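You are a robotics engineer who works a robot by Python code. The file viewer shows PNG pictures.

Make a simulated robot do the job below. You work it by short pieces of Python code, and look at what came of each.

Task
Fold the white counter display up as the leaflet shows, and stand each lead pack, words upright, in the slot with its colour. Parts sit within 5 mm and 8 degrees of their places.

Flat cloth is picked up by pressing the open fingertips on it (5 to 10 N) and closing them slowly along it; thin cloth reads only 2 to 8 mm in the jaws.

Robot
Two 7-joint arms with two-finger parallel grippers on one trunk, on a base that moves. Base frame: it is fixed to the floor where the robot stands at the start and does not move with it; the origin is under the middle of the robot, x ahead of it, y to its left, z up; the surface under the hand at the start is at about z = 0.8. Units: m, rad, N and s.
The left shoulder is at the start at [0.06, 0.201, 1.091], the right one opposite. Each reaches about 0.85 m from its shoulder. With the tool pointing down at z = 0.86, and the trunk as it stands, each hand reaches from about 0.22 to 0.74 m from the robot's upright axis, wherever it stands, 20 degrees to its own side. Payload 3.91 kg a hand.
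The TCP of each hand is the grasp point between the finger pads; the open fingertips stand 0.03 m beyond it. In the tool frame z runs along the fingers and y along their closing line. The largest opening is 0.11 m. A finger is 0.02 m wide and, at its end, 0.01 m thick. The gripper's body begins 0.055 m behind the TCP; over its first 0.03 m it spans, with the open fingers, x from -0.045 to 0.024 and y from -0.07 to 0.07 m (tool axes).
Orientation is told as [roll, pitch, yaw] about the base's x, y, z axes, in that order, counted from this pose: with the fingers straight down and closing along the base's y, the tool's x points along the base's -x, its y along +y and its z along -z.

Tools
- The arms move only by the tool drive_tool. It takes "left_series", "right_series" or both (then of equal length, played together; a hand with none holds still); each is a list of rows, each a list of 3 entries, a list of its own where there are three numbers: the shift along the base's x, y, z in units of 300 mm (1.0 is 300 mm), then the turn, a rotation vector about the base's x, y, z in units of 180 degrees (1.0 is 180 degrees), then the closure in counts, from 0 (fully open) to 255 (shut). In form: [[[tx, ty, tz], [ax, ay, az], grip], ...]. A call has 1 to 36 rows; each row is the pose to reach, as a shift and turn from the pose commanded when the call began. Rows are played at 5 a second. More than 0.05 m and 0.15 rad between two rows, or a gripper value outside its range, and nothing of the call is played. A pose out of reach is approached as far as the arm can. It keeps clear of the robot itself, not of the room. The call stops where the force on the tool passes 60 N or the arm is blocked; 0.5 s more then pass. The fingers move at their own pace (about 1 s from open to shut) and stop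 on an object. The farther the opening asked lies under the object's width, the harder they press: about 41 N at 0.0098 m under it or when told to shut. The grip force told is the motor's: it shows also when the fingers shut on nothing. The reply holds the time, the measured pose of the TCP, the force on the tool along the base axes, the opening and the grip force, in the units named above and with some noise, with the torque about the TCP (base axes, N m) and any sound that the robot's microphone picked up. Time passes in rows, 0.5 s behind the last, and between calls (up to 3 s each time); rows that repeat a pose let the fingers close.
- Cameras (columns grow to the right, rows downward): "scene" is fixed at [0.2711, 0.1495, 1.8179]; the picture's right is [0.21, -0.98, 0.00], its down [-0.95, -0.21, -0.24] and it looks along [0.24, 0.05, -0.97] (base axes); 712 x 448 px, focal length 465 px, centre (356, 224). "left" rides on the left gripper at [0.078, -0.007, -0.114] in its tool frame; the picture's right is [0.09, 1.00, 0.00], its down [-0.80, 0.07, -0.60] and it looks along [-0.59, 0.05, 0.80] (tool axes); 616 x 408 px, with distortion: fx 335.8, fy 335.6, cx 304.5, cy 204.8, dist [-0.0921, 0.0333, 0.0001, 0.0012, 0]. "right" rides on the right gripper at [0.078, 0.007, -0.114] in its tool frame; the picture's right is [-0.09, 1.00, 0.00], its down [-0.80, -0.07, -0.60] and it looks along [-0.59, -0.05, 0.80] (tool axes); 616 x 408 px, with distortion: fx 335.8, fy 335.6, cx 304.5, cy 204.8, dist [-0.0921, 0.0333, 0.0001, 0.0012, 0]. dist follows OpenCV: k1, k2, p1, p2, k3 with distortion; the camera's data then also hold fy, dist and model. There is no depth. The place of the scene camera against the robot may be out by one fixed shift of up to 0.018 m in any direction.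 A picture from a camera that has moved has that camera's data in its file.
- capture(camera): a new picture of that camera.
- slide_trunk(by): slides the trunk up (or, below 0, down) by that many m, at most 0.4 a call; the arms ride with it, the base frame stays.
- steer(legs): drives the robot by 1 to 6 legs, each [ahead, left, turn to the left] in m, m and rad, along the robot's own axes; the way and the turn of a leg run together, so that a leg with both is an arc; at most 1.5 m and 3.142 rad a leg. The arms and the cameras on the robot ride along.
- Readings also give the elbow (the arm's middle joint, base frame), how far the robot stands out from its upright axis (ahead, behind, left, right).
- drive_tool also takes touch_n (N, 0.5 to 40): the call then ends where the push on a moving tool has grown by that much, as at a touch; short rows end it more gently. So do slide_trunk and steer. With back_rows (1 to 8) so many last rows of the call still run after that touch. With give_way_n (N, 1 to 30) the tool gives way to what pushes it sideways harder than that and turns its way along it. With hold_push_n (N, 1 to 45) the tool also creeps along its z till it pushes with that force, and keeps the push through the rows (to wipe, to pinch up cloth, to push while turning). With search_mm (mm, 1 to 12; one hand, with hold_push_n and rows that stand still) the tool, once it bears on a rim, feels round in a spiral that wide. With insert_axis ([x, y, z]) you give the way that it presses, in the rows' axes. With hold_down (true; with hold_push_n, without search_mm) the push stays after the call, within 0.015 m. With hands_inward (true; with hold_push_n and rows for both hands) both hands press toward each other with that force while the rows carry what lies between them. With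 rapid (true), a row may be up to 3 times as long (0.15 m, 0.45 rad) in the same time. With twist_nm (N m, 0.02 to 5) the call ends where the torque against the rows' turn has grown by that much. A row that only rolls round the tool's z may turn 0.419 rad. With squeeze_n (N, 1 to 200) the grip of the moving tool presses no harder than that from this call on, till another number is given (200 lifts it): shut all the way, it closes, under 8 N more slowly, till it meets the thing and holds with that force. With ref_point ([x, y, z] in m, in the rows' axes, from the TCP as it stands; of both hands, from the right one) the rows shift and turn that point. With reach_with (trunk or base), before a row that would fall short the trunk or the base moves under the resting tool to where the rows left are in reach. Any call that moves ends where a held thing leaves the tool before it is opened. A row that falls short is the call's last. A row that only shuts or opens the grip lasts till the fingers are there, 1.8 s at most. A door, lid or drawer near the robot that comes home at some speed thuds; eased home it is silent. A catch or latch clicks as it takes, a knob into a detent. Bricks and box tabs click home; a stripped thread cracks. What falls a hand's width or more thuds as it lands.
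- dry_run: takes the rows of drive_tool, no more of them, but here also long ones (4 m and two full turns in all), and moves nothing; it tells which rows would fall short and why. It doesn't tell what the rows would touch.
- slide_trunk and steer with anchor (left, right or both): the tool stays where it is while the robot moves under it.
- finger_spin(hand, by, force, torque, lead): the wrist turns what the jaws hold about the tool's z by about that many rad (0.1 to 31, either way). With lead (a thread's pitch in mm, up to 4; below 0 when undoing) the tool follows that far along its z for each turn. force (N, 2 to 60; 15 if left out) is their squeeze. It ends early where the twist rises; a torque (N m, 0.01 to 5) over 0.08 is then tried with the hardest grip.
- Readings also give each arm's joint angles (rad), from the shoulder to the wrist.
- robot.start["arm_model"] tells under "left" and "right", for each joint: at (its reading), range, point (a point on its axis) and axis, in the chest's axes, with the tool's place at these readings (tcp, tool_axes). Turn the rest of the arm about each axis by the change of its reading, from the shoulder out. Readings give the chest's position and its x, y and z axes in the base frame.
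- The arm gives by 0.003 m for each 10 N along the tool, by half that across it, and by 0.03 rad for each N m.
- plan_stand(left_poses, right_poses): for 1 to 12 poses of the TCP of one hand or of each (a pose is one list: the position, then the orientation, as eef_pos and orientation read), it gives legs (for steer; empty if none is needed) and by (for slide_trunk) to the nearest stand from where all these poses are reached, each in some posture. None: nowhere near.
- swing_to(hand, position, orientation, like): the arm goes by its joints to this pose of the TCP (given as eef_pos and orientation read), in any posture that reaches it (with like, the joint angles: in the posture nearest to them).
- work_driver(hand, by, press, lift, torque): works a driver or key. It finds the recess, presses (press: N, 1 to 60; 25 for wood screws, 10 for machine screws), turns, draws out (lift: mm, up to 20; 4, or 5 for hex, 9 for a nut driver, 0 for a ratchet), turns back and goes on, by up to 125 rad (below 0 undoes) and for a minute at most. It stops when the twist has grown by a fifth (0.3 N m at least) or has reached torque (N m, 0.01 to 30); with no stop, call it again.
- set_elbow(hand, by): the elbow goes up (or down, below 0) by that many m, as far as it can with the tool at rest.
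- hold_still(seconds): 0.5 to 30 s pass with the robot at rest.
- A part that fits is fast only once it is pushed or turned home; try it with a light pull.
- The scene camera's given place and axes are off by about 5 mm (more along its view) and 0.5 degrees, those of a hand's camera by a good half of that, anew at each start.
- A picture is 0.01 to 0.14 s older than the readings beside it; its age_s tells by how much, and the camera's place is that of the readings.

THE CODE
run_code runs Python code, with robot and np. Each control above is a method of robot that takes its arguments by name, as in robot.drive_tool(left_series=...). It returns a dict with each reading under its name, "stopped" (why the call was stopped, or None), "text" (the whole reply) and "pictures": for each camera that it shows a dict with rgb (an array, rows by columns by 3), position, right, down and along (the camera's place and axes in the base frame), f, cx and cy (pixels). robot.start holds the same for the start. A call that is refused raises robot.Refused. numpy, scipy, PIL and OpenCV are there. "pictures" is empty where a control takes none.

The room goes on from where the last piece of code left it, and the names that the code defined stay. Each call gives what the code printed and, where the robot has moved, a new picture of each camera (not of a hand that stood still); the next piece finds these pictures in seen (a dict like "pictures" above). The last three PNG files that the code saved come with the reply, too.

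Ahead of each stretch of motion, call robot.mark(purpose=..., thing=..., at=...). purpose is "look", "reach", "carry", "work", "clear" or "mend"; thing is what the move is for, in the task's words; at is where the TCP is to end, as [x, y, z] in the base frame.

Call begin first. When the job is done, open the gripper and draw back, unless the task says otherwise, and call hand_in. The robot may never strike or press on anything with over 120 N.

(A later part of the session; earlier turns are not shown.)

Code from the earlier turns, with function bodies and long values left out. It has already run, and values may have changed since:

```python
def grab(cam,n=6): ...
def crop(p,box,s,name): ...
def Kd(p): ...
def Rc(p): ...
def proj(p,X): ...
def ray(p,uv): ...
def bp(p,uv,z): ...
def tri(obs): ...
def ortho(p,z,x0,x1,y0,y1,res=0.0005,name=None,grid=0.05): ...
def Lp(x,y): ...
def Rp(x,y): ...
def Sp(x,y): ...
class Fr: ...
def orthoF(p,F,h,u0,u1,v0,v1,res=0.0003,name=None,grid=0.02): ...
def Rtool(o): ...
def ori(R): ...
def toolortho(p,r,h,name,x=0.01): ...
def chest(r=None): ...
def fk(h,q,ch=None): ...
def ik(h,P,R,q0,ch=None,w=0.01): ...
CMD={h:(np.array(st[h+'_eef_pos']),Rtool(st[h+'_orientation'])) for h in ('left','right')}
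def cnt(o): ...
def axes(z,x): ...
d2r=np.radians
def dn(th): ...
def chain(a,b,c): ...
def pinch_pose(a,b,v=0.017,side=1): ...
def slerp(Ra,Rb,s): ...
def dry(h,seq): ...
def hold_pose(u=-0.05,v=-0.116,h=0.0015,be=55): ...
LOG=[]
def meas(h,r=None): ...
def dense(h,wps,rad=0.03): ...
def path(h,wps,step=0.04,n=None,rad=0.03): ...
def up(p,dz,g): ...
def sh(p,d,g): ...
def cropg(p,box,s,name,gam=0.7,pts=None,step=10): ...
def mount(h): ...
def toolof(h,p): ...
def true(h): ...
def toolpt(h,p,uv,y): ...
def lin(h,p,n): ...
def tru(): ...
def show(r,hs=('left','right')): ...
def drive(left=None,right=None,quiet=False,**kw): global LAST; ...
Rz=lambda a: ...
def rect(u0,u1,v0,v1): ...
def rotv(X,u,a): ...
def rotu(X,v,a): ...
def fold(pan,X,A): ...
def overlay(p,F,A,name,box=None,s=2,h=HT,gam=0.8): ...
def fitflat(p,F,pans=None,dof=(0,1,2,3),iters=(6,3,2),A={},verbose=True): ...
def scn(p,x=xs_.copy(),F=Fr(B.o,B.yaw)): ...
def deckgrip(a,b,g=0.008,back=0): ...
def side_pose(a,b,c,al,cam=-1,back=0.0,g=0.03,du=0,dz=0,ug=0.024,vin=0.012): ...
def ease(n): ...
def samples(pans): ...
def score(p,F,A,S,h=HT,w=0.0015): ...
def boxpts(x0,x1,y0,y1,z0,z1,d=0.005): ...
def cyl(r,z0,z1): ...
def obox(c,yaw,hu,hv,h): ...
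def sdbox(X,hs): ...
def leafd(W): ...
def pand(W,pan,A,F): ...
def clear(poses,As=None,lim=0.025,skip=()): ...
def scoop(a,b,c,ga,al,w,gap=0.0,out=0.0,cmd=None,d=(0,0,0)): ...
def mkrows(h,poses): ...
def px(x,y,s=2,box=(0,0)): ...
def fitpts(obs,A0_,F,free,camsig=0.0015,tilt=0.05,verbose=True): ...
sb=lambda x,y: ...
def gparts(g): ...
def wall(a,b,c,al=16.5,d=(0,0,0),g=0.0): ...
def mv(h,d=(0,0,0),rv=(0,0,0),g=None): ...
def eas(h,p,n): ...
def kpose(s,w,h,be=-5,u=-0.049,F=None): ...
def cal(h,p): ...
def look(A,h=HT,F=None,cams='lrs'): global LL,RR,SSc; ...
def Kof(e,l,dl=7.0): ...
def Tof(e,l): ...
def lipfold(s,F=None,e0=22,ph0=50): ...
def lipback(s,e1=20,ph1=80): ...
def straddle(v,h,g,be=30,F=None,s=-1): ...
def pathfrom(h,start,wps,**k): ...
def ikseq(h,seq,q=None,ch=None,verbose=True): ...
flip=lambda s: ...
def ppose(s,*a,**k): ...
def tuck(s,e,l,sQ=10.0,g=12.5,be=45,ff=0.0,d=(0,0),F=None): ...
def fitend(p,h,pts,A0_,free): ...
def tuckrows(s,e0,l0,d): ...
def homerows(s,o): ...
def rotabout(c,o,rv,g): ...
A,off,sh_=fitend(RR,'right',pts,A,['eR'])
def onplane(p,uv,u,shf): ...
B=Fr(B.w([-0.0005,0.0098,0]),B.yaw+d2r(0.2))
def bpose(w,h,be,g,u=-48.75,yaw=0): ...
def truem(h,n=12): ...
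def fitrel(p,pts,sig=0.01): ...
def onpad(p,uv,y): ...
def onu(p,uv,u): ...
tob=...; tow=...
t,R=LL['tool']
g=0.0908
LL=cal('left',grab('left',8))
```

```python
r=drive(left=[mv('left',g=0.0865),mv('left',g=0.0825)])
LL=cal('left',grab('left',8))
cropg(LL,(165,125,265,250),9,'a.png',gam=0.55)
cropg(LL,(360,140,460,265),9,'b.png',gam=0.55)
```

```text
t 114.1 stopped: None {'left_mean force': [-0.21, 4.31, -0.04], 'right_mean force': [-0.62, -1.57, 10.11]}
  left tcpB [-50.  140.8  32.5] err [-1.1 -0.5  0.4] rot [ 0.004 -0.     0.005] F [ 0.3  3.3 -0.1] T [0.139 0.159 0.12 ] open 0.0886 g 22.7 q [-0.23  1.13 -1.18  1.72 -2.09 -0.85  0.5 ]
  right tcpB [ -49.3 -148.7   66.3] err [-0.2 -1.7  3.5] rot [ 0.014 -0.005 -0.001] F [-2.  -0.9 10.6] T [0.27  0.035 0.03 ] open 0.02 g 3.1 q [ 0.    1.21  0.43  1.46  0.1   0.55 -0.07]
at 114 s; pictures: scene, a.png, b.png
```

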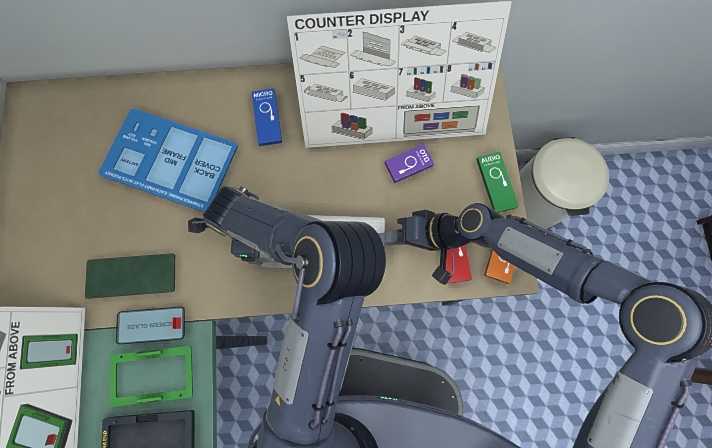

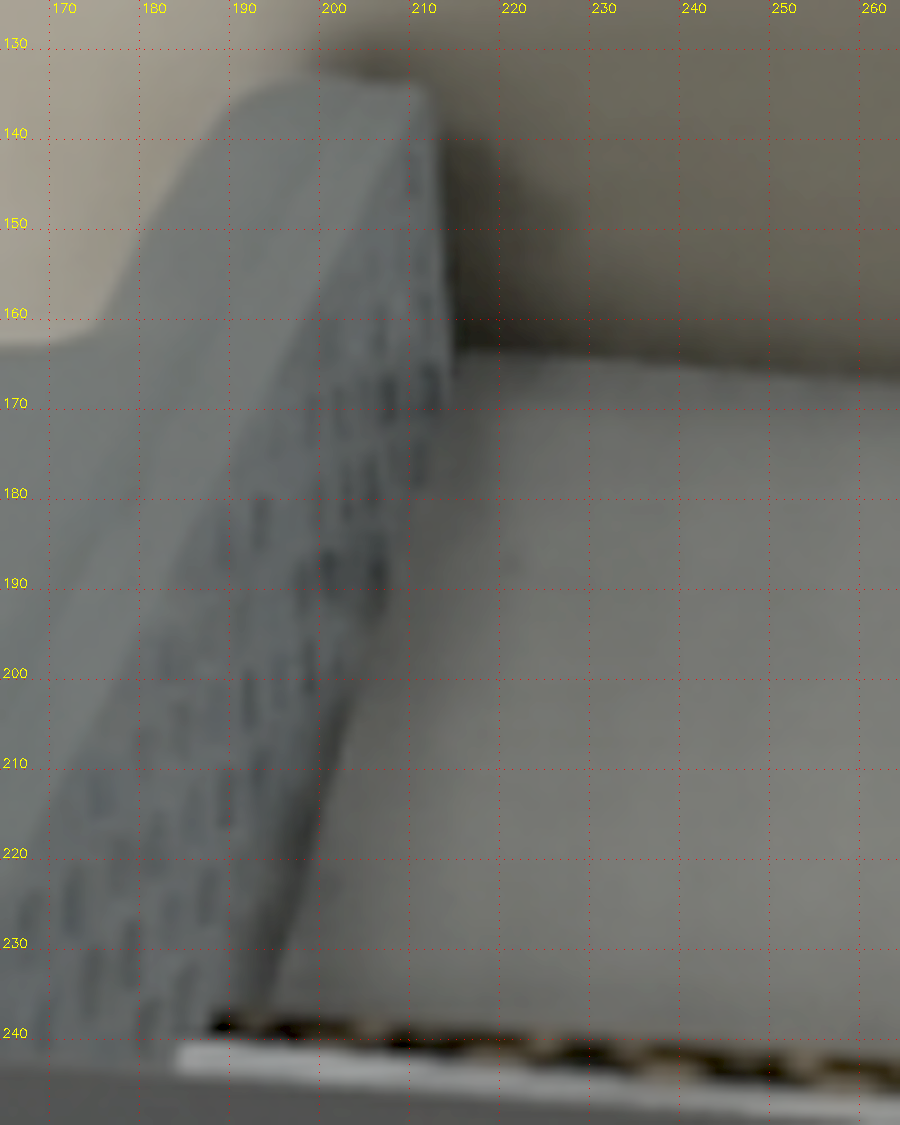

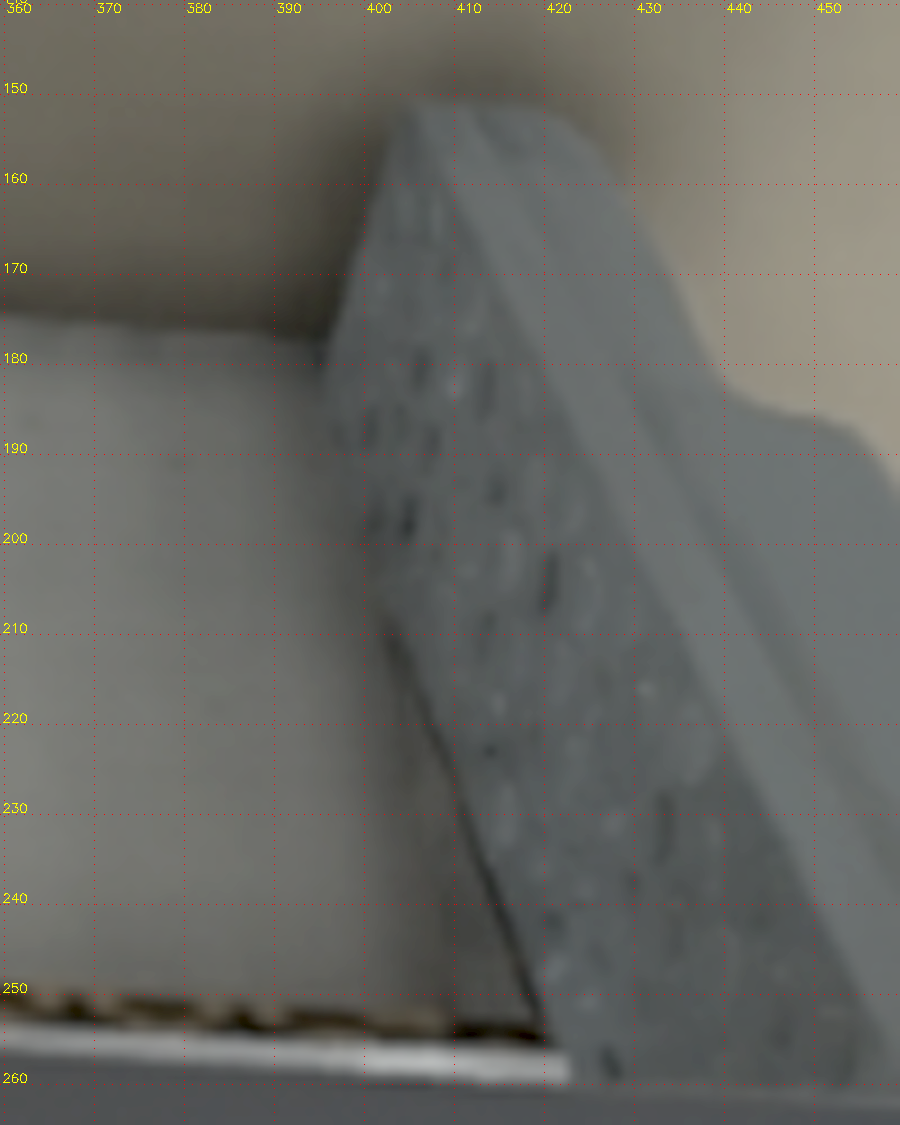

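```python
c0=(CMD['left'][0].copy(),CMD['left'][1].copy()); hng=c0[0]+B.R@np.array([0,-0.0098,-0.033])
def rb(a,g=0.0825):
    p=rotabout(c0,hng,(-a,0,0),g); return (p[0]+np.array([0,0,0.00005*a]),p[1],g)
r=drive(left=[rb(a) for a in (0.8,2,3.4,4.8,6)])
LL=cal('left',grab('left',8))
cropg(LL,(165,125,265,250),9,'a.png',gam=0.55)
cropg(LL,(360,140,460,265),9,'b.png',gam=0.55)
```

```text
t 115.4 stopped: None {}
  left tcpB [-48.7 143.6  30.5] err [ 0.2 -1.1 -0.7] rot [0.013 0.002 0.005] F [-0.2  4.  -0.4] T [ 0.192 -0.003 -0.08 ] open 0.0887 g 23.0 q [-0.16  1.1  -1.14  1.68 -2.09 -0.92  0.45]
  right tcpB [ -49.5 -150.2   67.6] err [-0.4 -3.1  4.8] rot [ 0.013 -0.005 -0.   ] F [-1.2 -2.1  9.4] T [0.247 0.018 0.05 ] open 0.02 g 2.0 q [ 0.    1.21  0.43  1.46  0.1   0.55 -0.07]
at 115 s; pictures: scene, left, a.png, b.png
```

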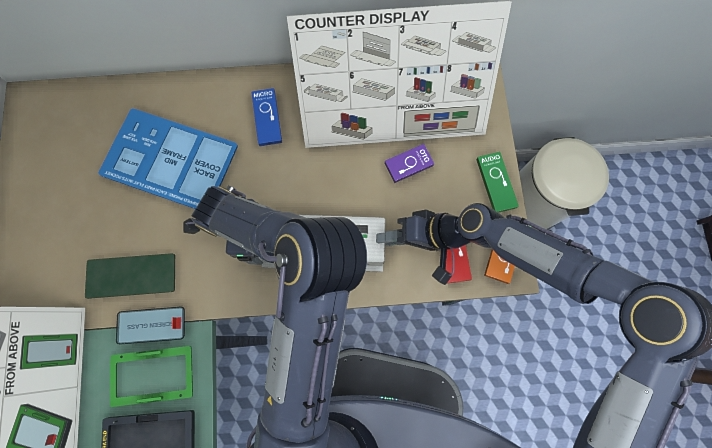

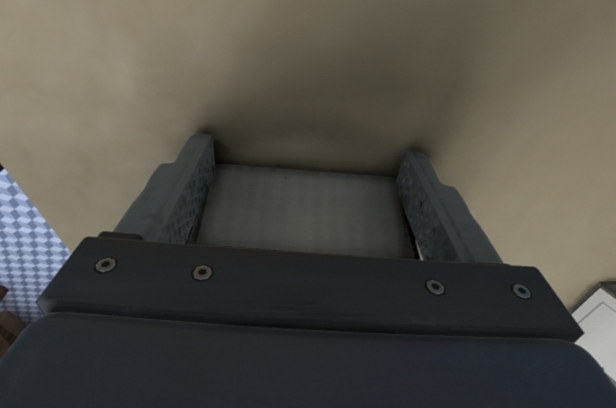

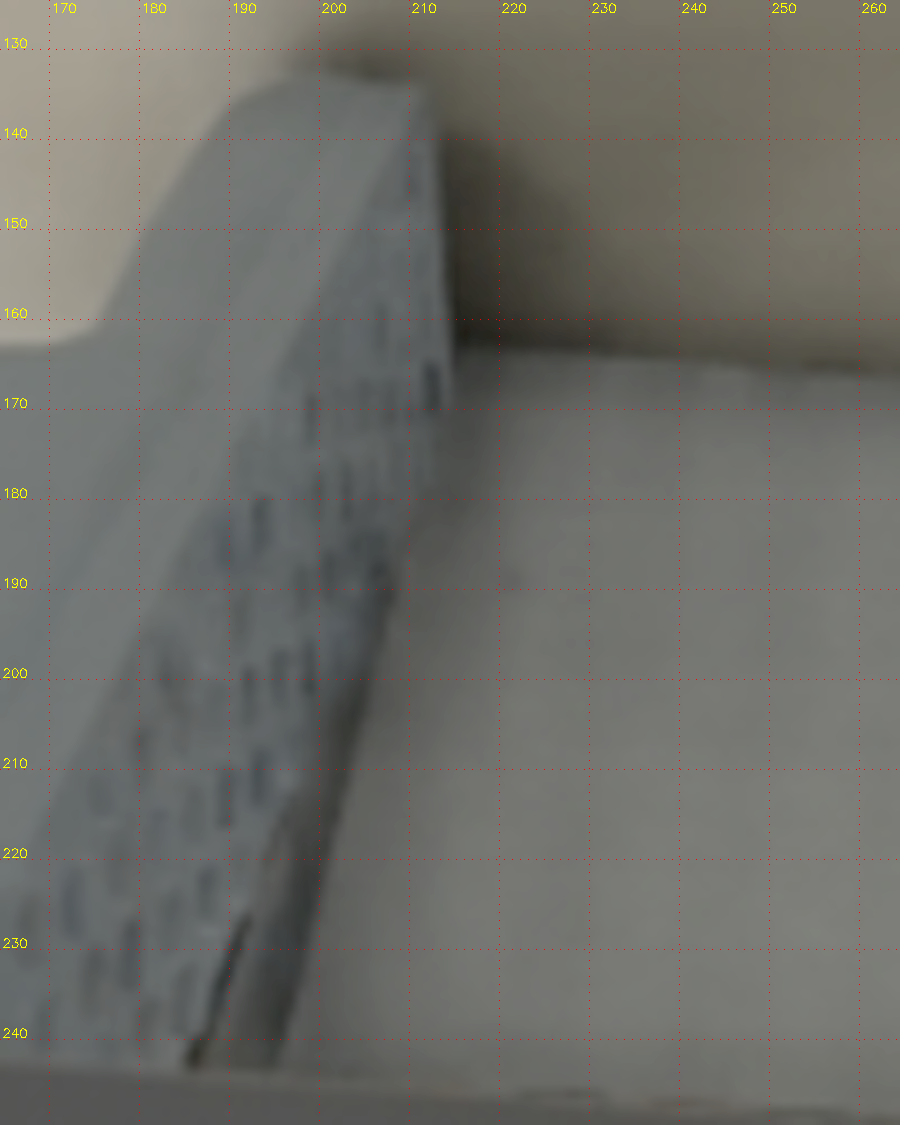

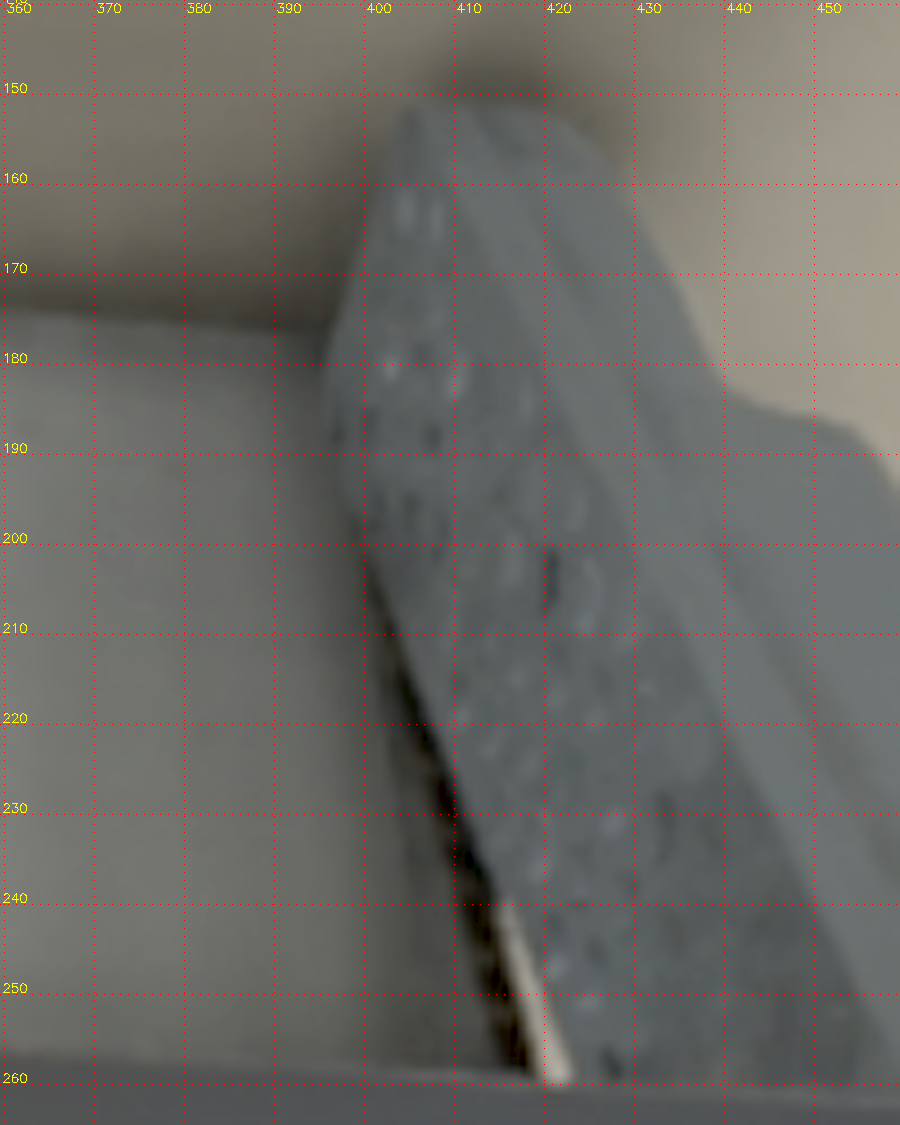

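```python
def cropn(p,box,s,name,step=5):
    q=dict(p); im=p['rgb'].astype(float); sub=im[box[1]:box[3],box[0]:box[2]]; lo,hi=np.percentile(sub,1),np.percentile(sub,97)
    q['rgb']=np.clip((im-lo)/(hi-lo)*255,0,255).astype(np.uint8); cropg(q,box,s,name,gam=1,step=step)
cropn(LL,(178,195,228,250),16,'a.png'); cropn(LL,(385,205,435,262),16,'b.png')
```

```text
at 115 s; pictures: a.png, b.png
```

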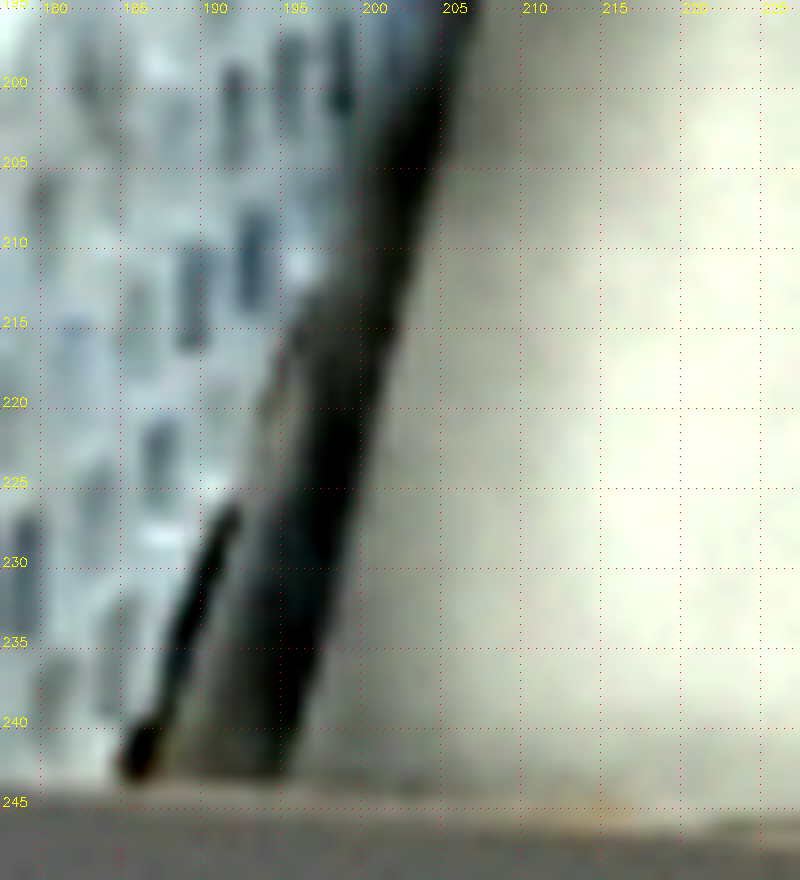

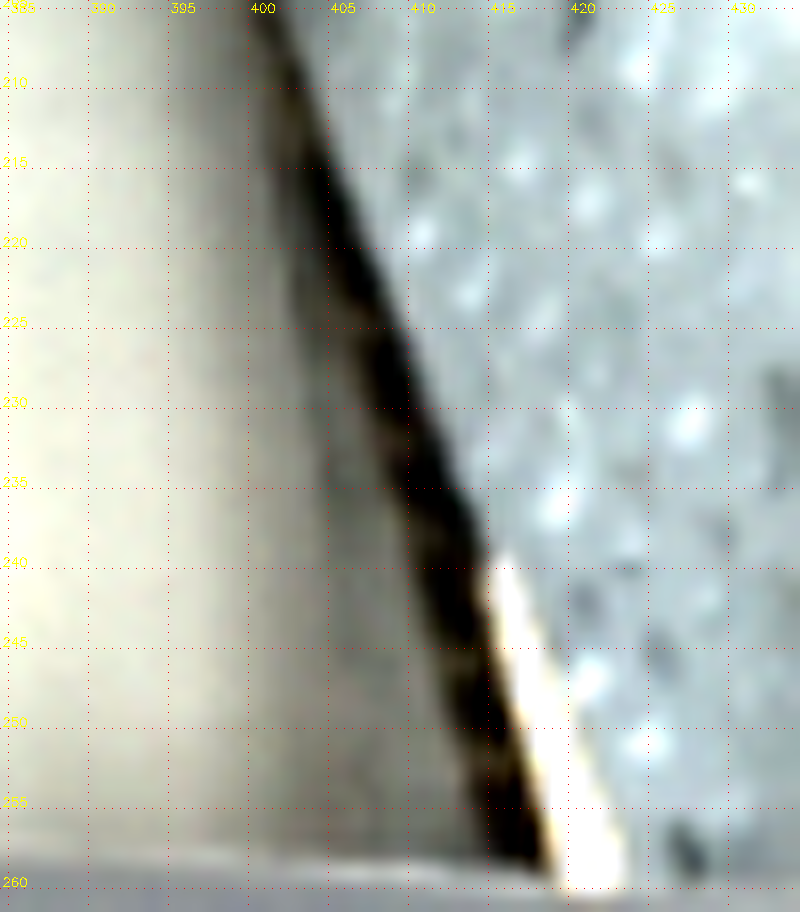

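```python
def xat(P,y): 
    i=np.argsort(P[:,1]); return np.interp(y,P[i,1],P[i,0])
def gaps(p,yl,yr):
    hs=np.linspace(3,70,60)
    wf=proj(p,tow(np.c_[np.full(60,-95),np.full(60,131),hs])); wb=proj(p,tow(np.c_[np.full(60,-3.25),np.full(60,131),hs]))
    print('walls',xat(wf,yl).round(1),xat(wb,yr).round(1))
    for e in (88,90,94,98,102):
        a=d2r(e-90); w=132.5+1.25*np.cos(a)-hs*np.sin(a); h=1.3+1.25*np.sin(a)+hs*np.cos(a)
        f=proj(p,tow(np.c_[np.full(60,-93.75),w,h])); b=proj(p,tow(np.c_[np.full(60,-4.25),w,h]))
        print(e,xat(f,yl).round(1),xat(b,yr).round(1),'gaps',(xat(f,yl)-xat(wf,yl)).round(1),(xat(wb,yr)-xat(b,yr)).round(1))
gaps(LL,241,240)
```

```text
walls 185.7 405.5
88 184.6 407.9 gaps -1.1 -2.4
90 186.3 406.3 gaps 0.7 -0.8
94 189.3 403.4 gaps 3.7 2.1
98 191.9 400.9 gaps 6.2 4.6
102 194.1 398.7 gaps 8.4 6.8
at 115 s; pictures: none, as the robot has not moved
```

```python
def rb(a,g=0.0793):
    p=rotabout(c0,hng,(-a,0,0),g); return (p[0]+np.array([0,0,0.0003+0.00012*(a-6)]),p[1],g)
r=drive(left=[rb(a) for a in (6.1,7,8.7,10.5,12)])
LL=cal('left',grab('left',8))
cropn(LL,(178,175,228,250),12,'a.png'); cropn(LL,(385,185,435,262),12,'b.png')
gaps(LL,241,240)
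```

```text
t 116.6 stopped: None {}
  left tcpB [-49.9 146.5  31.6] err [-0.9 -1.4  1.2] rot [0.009 0.001 0.003] F [-1.2 -0.7 -0.6] T [ 0.15   0.106 -0.02 ] open 0.0882 g 39.9 q [-0.07  1.07 -1.1   1.64 -2.08 -1.    0.41]
  right tcpB [ -49.4 -150.1   67.7] err [-0.4 -3.1  4.9] rot [ 0.014 -0.005 -0.   ] F [-1.9 -1.8 10.1] T [ 0.29   0.031 -0.01 ] open 0.02 g 3.5 q [ 0.    1.21  0.43  1.46  0.1   0.55 -0.07]
walls 192.6 404.5
88 192.2 406.4 gaps -0.4 -1.9
90 193.5 405.0 gaps 1.0 -0.5
94 196.0 402.4 gaps 3.4 2.1
98 198.1 400.1 gaps 5.5 4.4
102 200.0 398.0 gaps 7.4 6.4
at 117 s; pictures: scene, left, a.png, b.png
```

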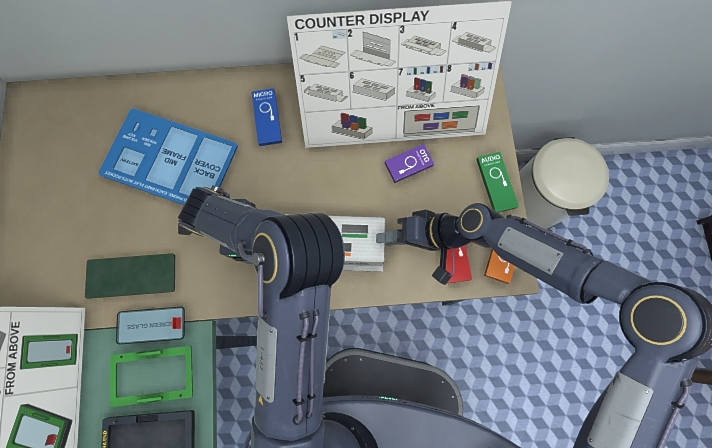

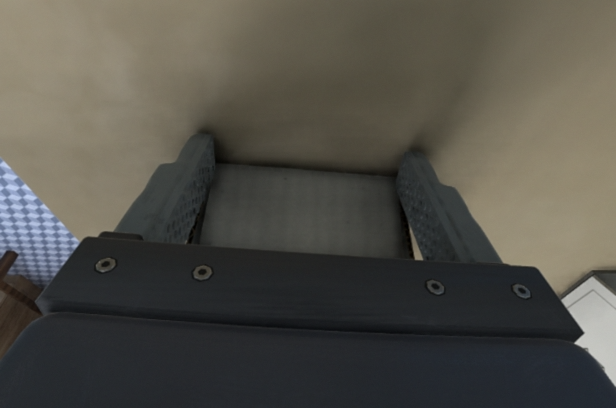

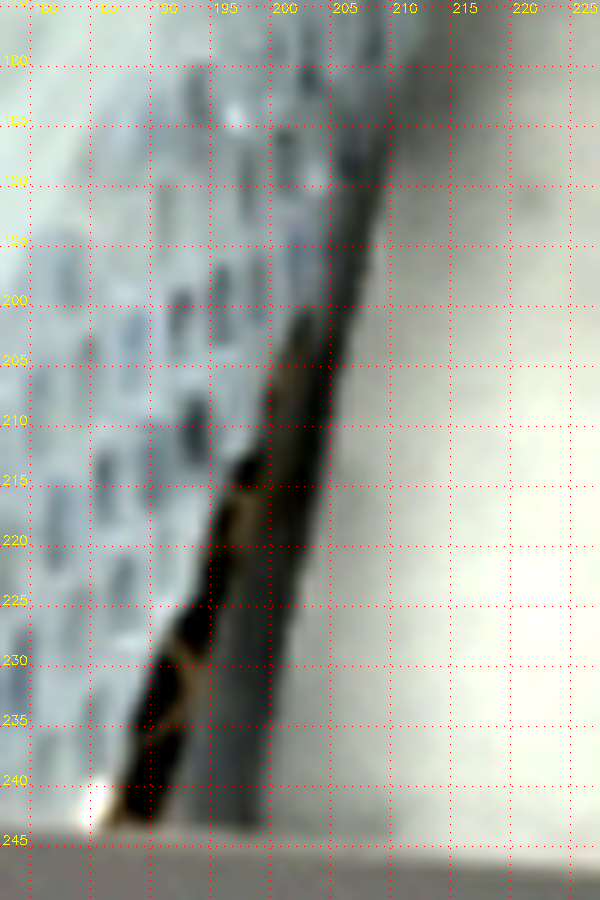

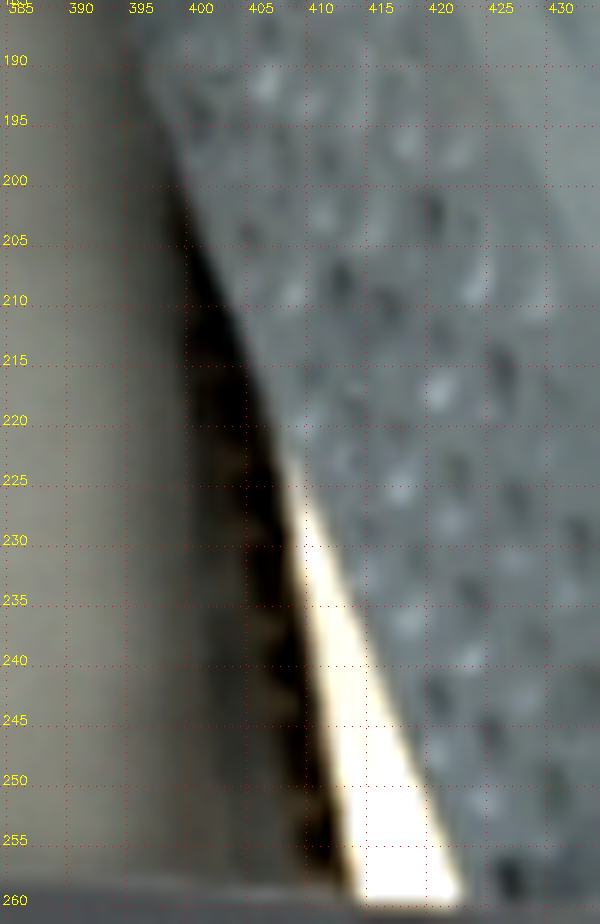

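```python
def rb2(a,g,dv=0,dh=0):
    p=rotabout(c0,hng,(-a,0,0),g); return (p[0]+B.R@np.array([0,dv,dh])/1000,p[1],g)
L=[rb2(12,0.0925,0,1.0),rb2(11,0.0925,0.5,1.8),rb2(7,0.0925,1,3.5),rb2(3,0.0925,1,4.3),rb2(0.5,0.0925,0.4,4.3),rb2(0,0.0925,-0.2,4.3)]
Rr=[mv('right',(0,0,-3.5*k)) for k in (0,0.2,0.4,0.6,0.8,1)]
r=drive(left=L,right=Rr)
LL=cal('left',grab('left',8)); L1=LL
cropn(LL,(170,155,235,250),10,'a.png'); cropn(LL,(380,170,440,262),10,'b.png')
```

```text
t 118.5 stopped: None {}
  left tcpB [-50.8 140.5  38.2] err [-1.9 -0.6  1.8] rot [ 0.005 -0.     0.004] F [ 0.1  4.5 -1.3] T [0.153 0.004 0.08 ] open 0.0924 g 0.2 q [-0.24  1.12 -1.18  1.72 -2.1  -0.85  0.5 ]
  right tcpB [ -48.4 -149.1   66.5] err [ 0.6 -2.   7.2] rot [ 0.014 -0.006 -0.002] F [ 0.  -4.  14.3] T [0.337 0.013 0.   ] open 0.02 g 3.1 q [ 0.    1.21  0.43  1.46  0.1   0.55 -0.07]
at 118 s; pictures: scene, left, a.png, b.png
```

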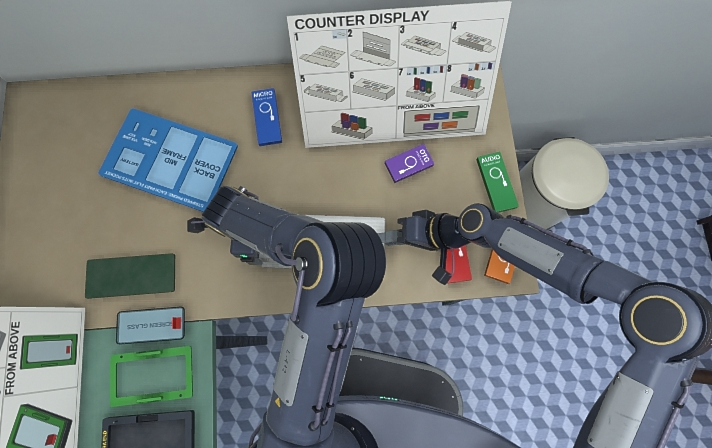

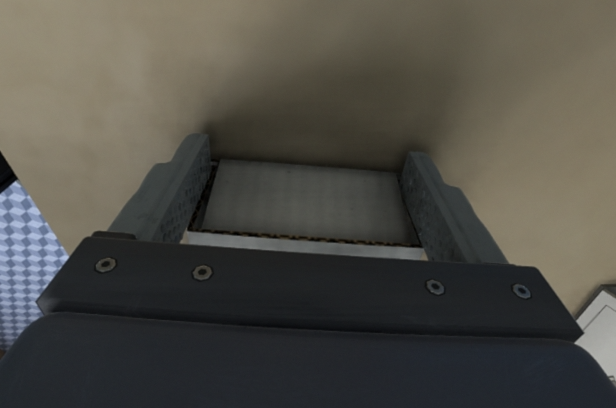

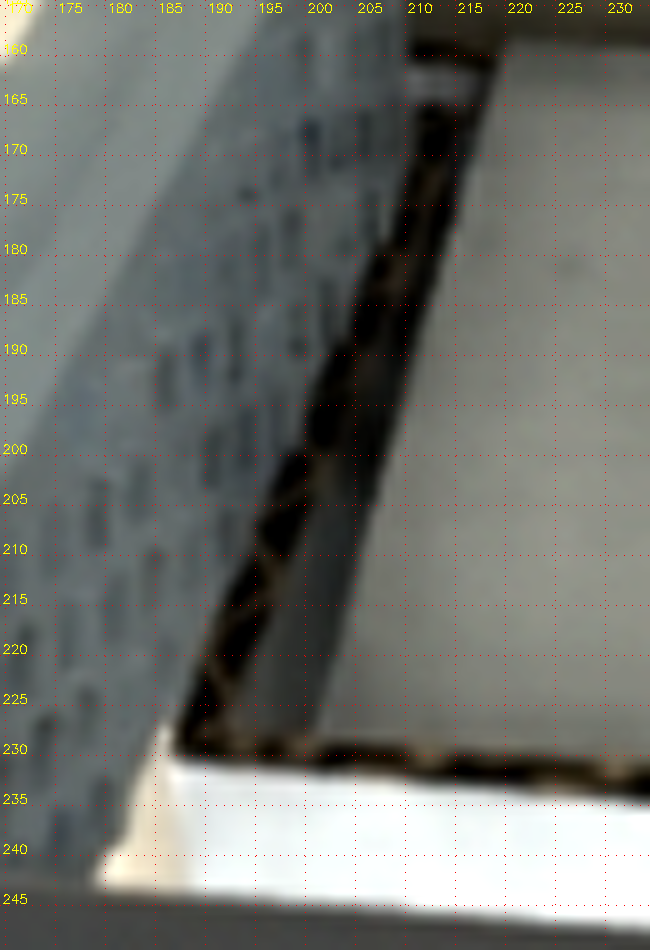

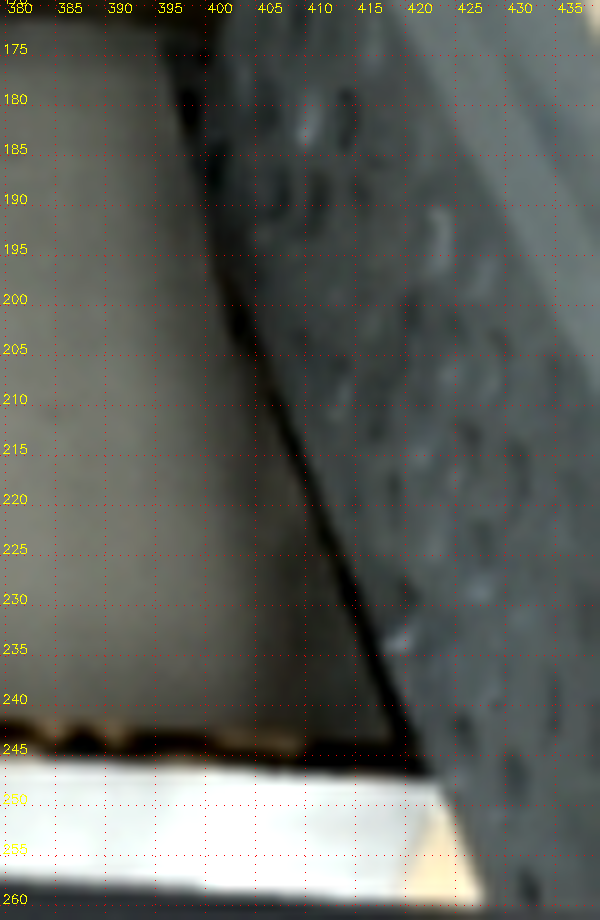

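```python
def rb3(a,g,dv=0,dh=4.3,du=1.2):
    p=rotabout(c0,hng,(-a,0,0),g); return (p[0]+B.R@np.array([du,dv,dh])/1000,p[1],g)
L=[rb3(0,0.088,-0.2),rb3(0,0.080,-0.2),rb3(0,0.0793,-0.2)]
Rr=[mv('right',(0,-1.5*k,-5*k)) for k in (0.33,0.66,1)]
r=drive(left=L,right=Rr)
if r['left_grasp_force']>25:
    r=drive(left=[rb3(a,0.0793,dv) for a,dv in ((0.2,1),(0.6,2.2),(1.2,3.4),(2,4.4))])
LL=cal('left',grab('left',8))
cropn(LL,(170,155,235,250),10,'a.png'); cropn(LL,(380,170,440,262),10,'b.png')
```

```text
t 119.2 stopped: None {}
  left tcpB [-51.7 141.2  37.6] err [-4.   0.2  1.2] rot [ 0.013 -0.     0.004] F [0.2 3.6 0.2] T [ 0.174  0.011 -0.04 ] open 0.0881 g 36.6 q [-0.24  1.12 -1.19  1.72 -2.1  -0.85  0.5 ]
  right tcpB [ -48.5 -150.5   65.9] err [ 0.5 -2.  11.6] rot [ 0.024 -0.005 -0.002] F [-2.3 -4.3 23.2] T [0.64  0.062 0.04 ] open 0.0207 g 7.8 q [ 0.01  1.22  0.44  1.46  0.1   0.55 -0.08]
t 120.3 stopped: None {}
  left tcpB [-48.  142.   37.7] err [-0.3 -4.8  1.6] rot [ 0.001 -0.001 -0.001] F [-1.1 -5.6  2.5] T [-0.003 -0.02  -0.08 ] open 0.0881 g 36.5 q [-0.21  1.11 -1.17  1.7  -2.1  -0.88  0.48]
  right tcpB [ -48.  -149.6   65.3] err [ 1. -1. 11.] rot [ 0.029 -0.008 -0.003] F [-1.3 -1.7 22.3] T [ 0.642  0.072 -0.06 ] open 0.0208 g 7.7 q [ 0.01  1.22  0.44  1.46  0.1   0.55 -0.08]
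at 120 s; pictures: scene, left, a.png, b.png
```

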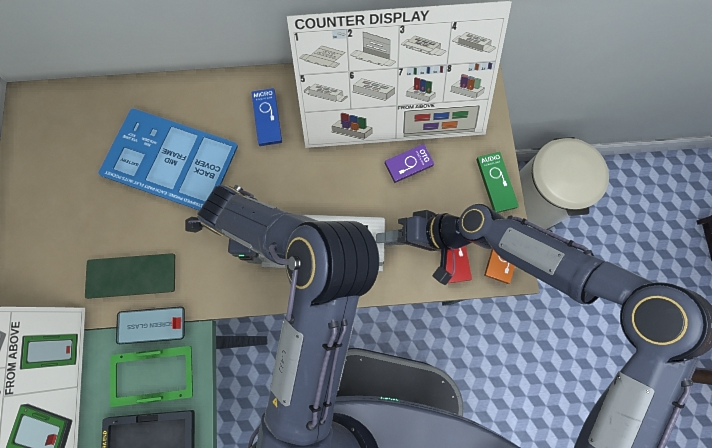

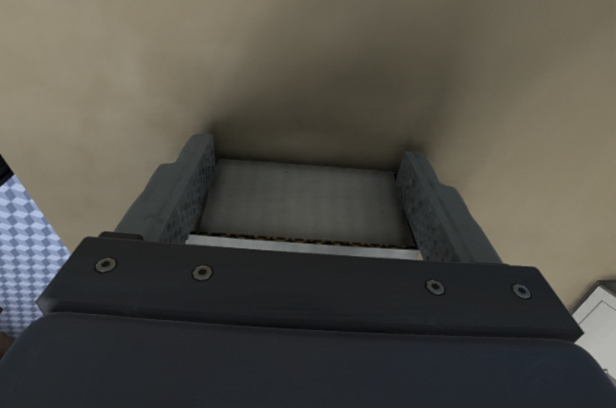

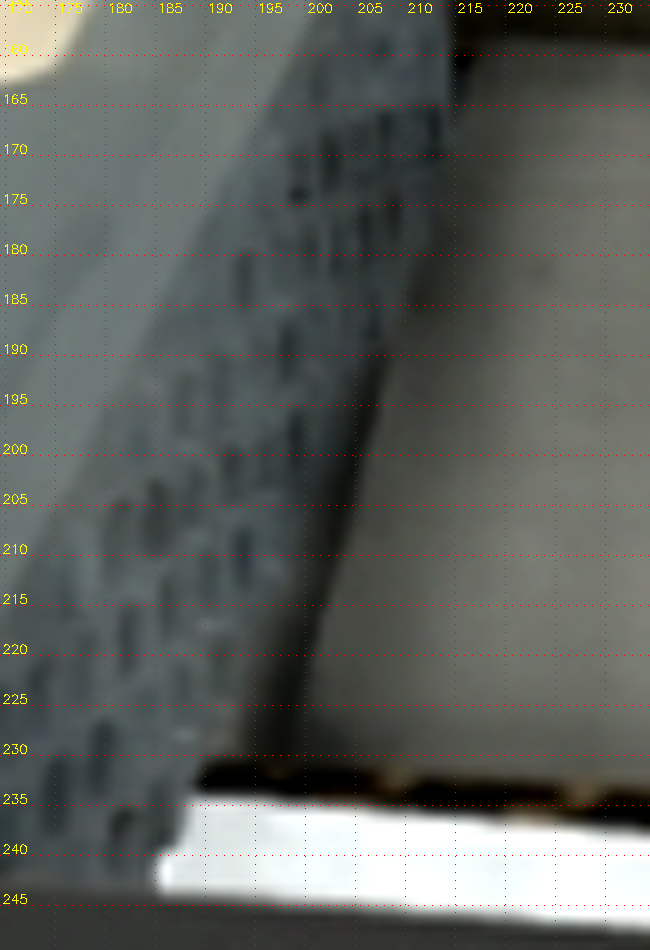

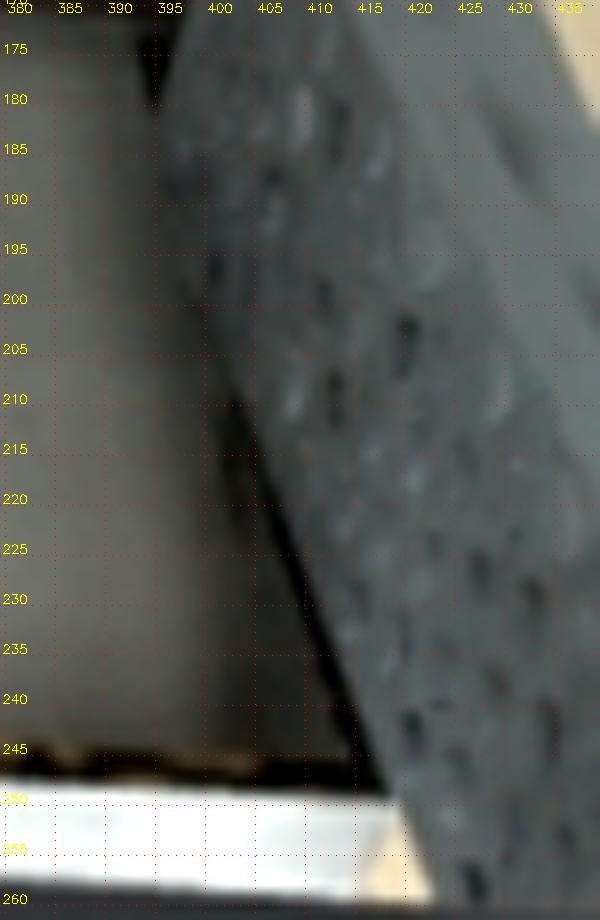

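```python
r=drive(left=[rb3(a,0.0793,dv) for a,dv in ((2.6,5.8),(3.4,7.3),(4.2,8.8),(5,10.2))])
def th(r):
    F=np.array(r['left_contact_force'])@B.R; T=np.array(r['left_torque'])@B.R; return T[0]+0.012*F[2]-0.036*F[1]
print('hinge torque',th(r))
LL=cal('left',grab('left',8))
cropn(LL,(170,155,235,250),10,'a.png'); cropn(LL,(380,170,440,262),10,'b.png')
```

```text
t 121.3 stopped: None {}
  left tcpB [-48.3 147.9  36.8] err [-0.5 -6.4  1.3] rot [-0.011  0.001 -0.003] F [  0.6 -11.9   0.7] T [-0.237 -0.02   0.06 ] open 0.0881 g 35.7 q [-0.15  1.09 -1.15  1.67 -2.1  -0.93  0.45]
  right tcpB [ -50.3 -146.3   65. ] err [-1.3  2.3 10.8] rot [ 0.03  -0.005 -0.004] F [ 0.  5. 22.] T [ 0.666  0.037 -0.03 ] open 0.0213 g 8.9 q [ 0.01  1.23  0.44  1.46  0.11  0.54 -0.08]
hinge torque 0.19898125709794762
at 121 s; pictures: scene, right, left, a.png, b.png
```

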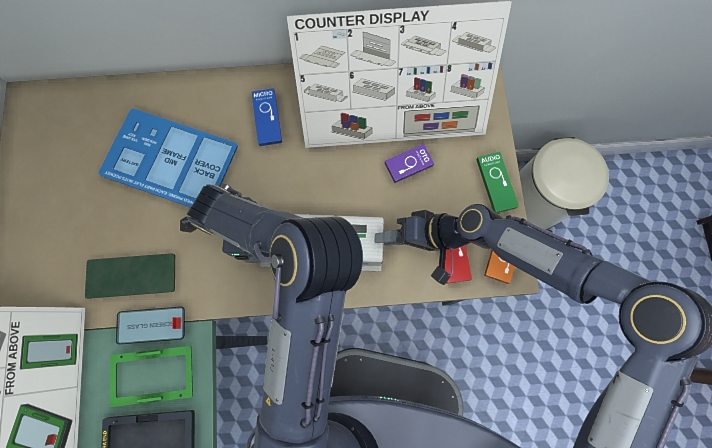

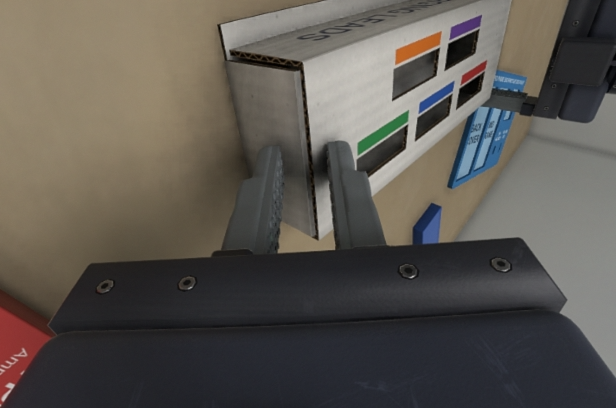

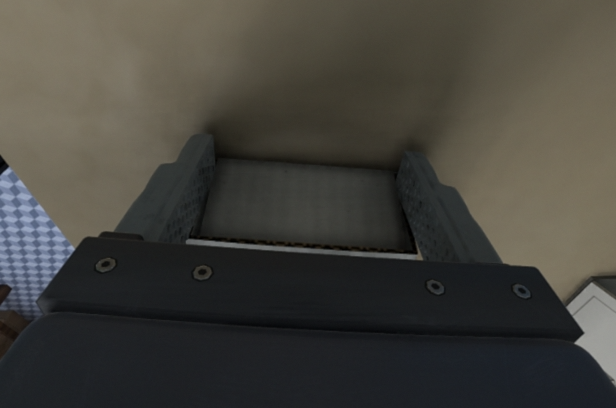

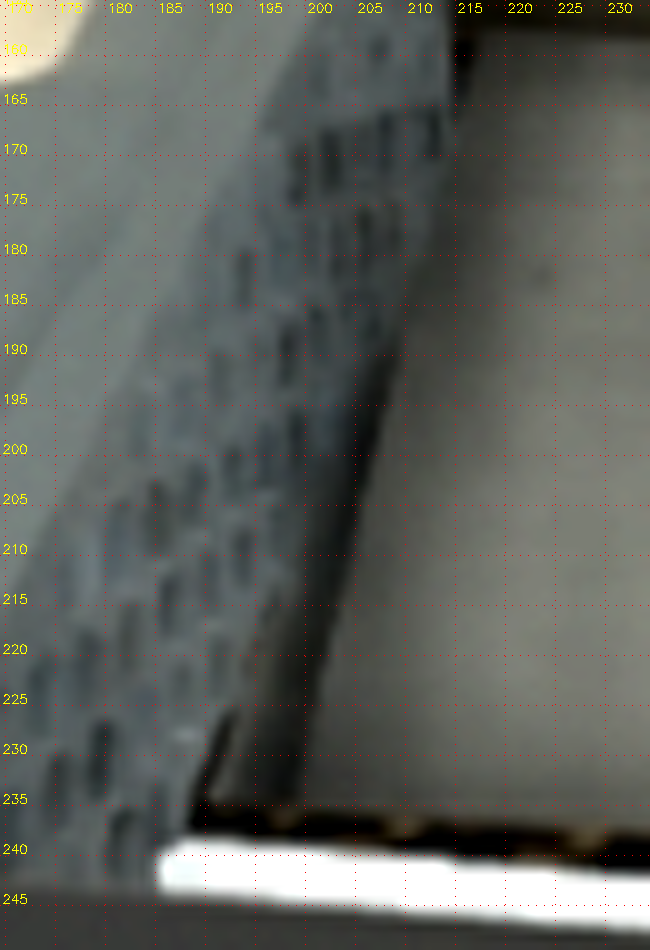

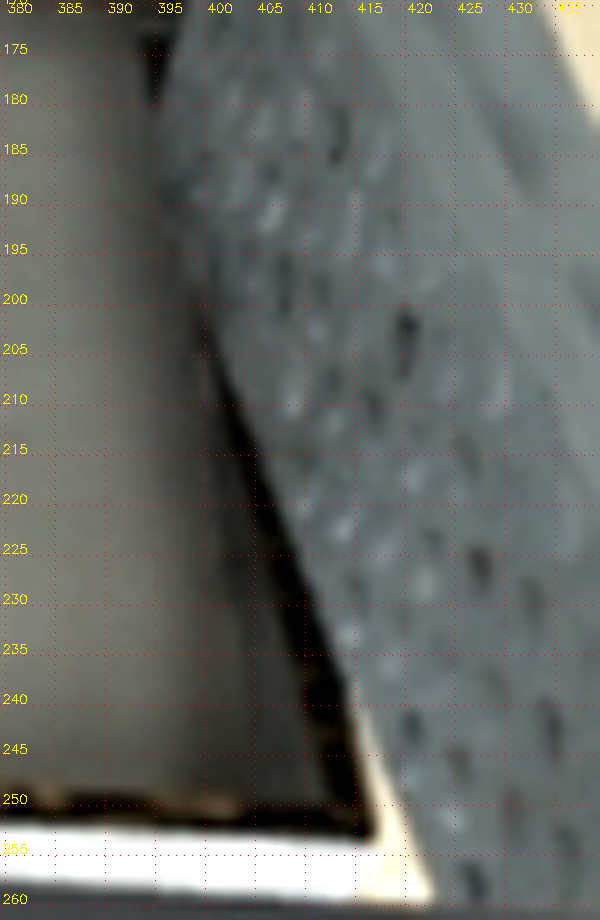

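```python
r=drive(left=[rb3(a,0.0793,dv) for a,dv in ((5,11.8),(5,13.6),(5.4,15),(6.2,15.5),(7,15.6))],right=[mv('right',(0,-2.5*k,-1*k)) for k in (0.3,0.65,1,1,1)])
print('hinge torque',th(r))
LL=cal('left',grab('left',8))
cropn(LL,(170,155,235,250),10,'a.png'); cropn(LL,(380,170,440,262),10,'b.png')
```

```text
t 122.6 stopped: None {}
  left tcpB [-48.5 153.1  36.2] err [-0.7 -7.7  1.3] rot [-0.015 -0.    -0.005] F [ -0.3 -12.4   2. ] T [-0.35  -0.031  0.06 ] open 0.0881 g 36.7 q [-0.1   1.08 -1.13  1.64 -2.1  -0.97  0.43]
  right tcpB [ -48.2 -149.5   64.3] err [ 0.8  1.6 11. ] rot [ 0.034 -0.005 -0.001] F [-0.   5.3 24.1] T [0.773 0.009 0.   ] open 0.0219 g 10.9 q [ 0.02  1.23  0.44  1.45  0.11  0.55 -0.09]
hinge torque 0.12102134492133915
at 123 s; pictures: scene, right, left, a.png, b.png
```

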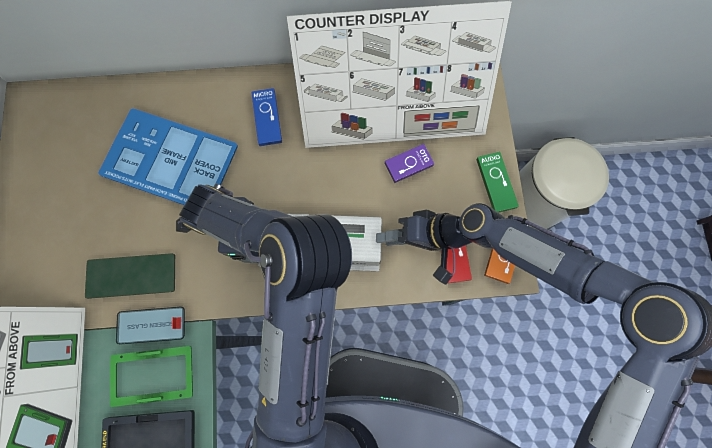

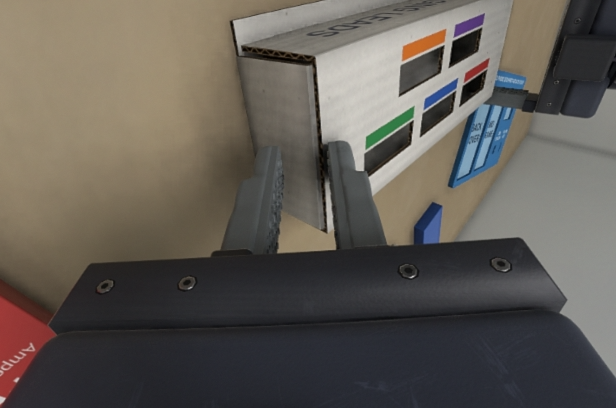

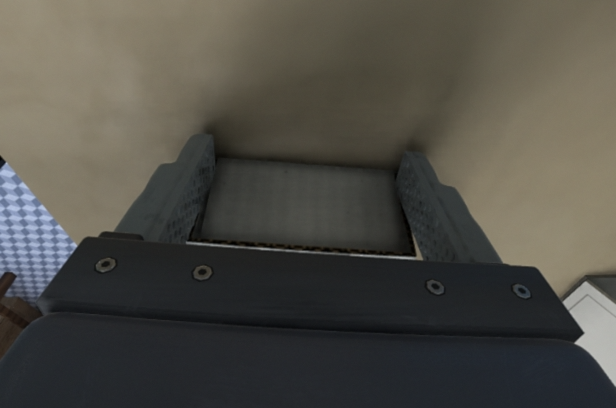

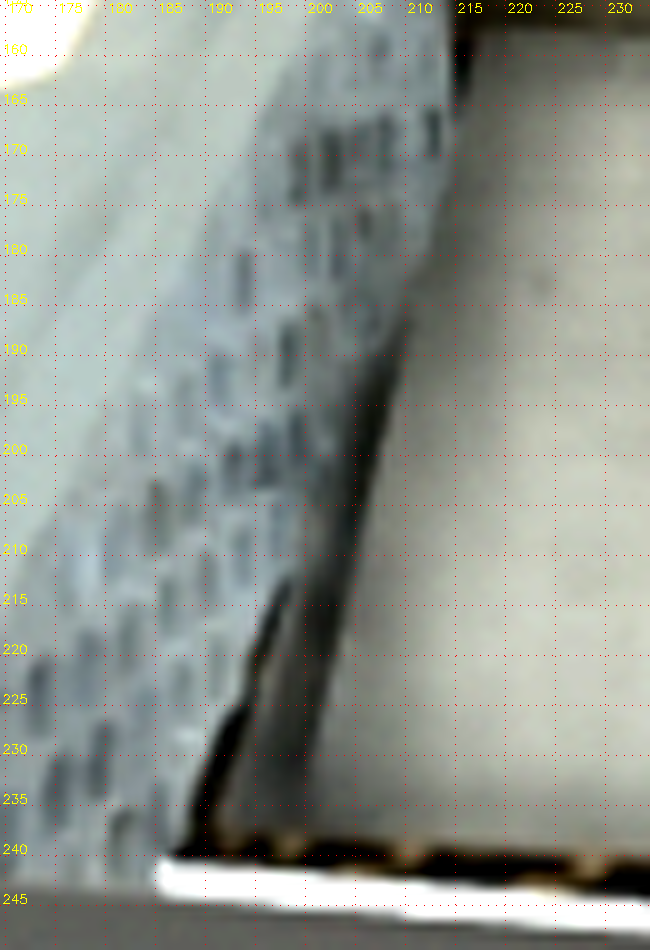

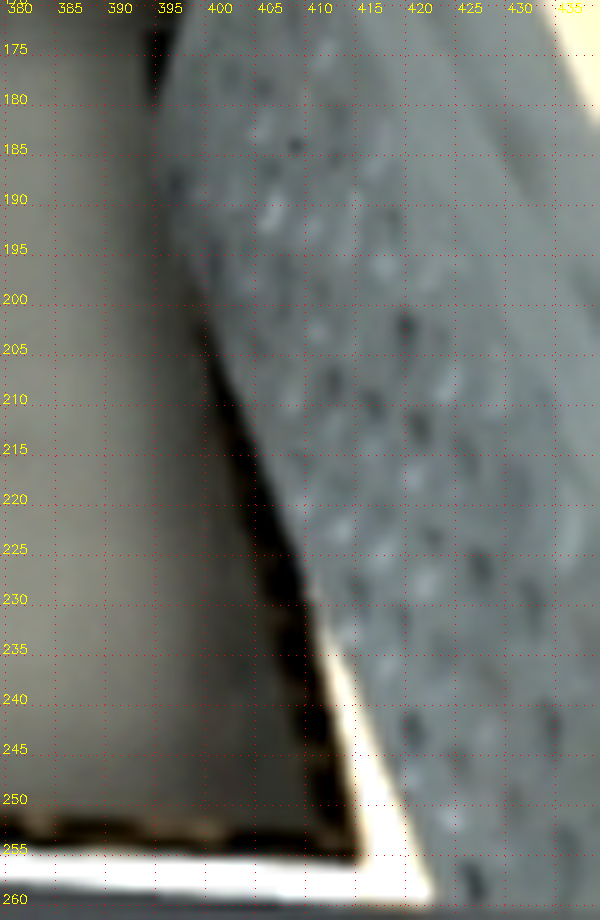

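```python
print(LOG[22]['right_joint angles'],LOG[22]['right_eef_pos'] if 'right_eef_pos' in LOG[22] else list(LOG[22].keys()))
B1=B
B=Fr(B1.w([0,0.0085,0]),B1.yaw)
look(A,cams='rs')
```

```text
[-0.604, 1.239, -0.126, 1.314, 0.525, 0.637, 1.552] [0.471, 0.1854, 0.8586]
at 123 s; pictures: b.png, c.png
```

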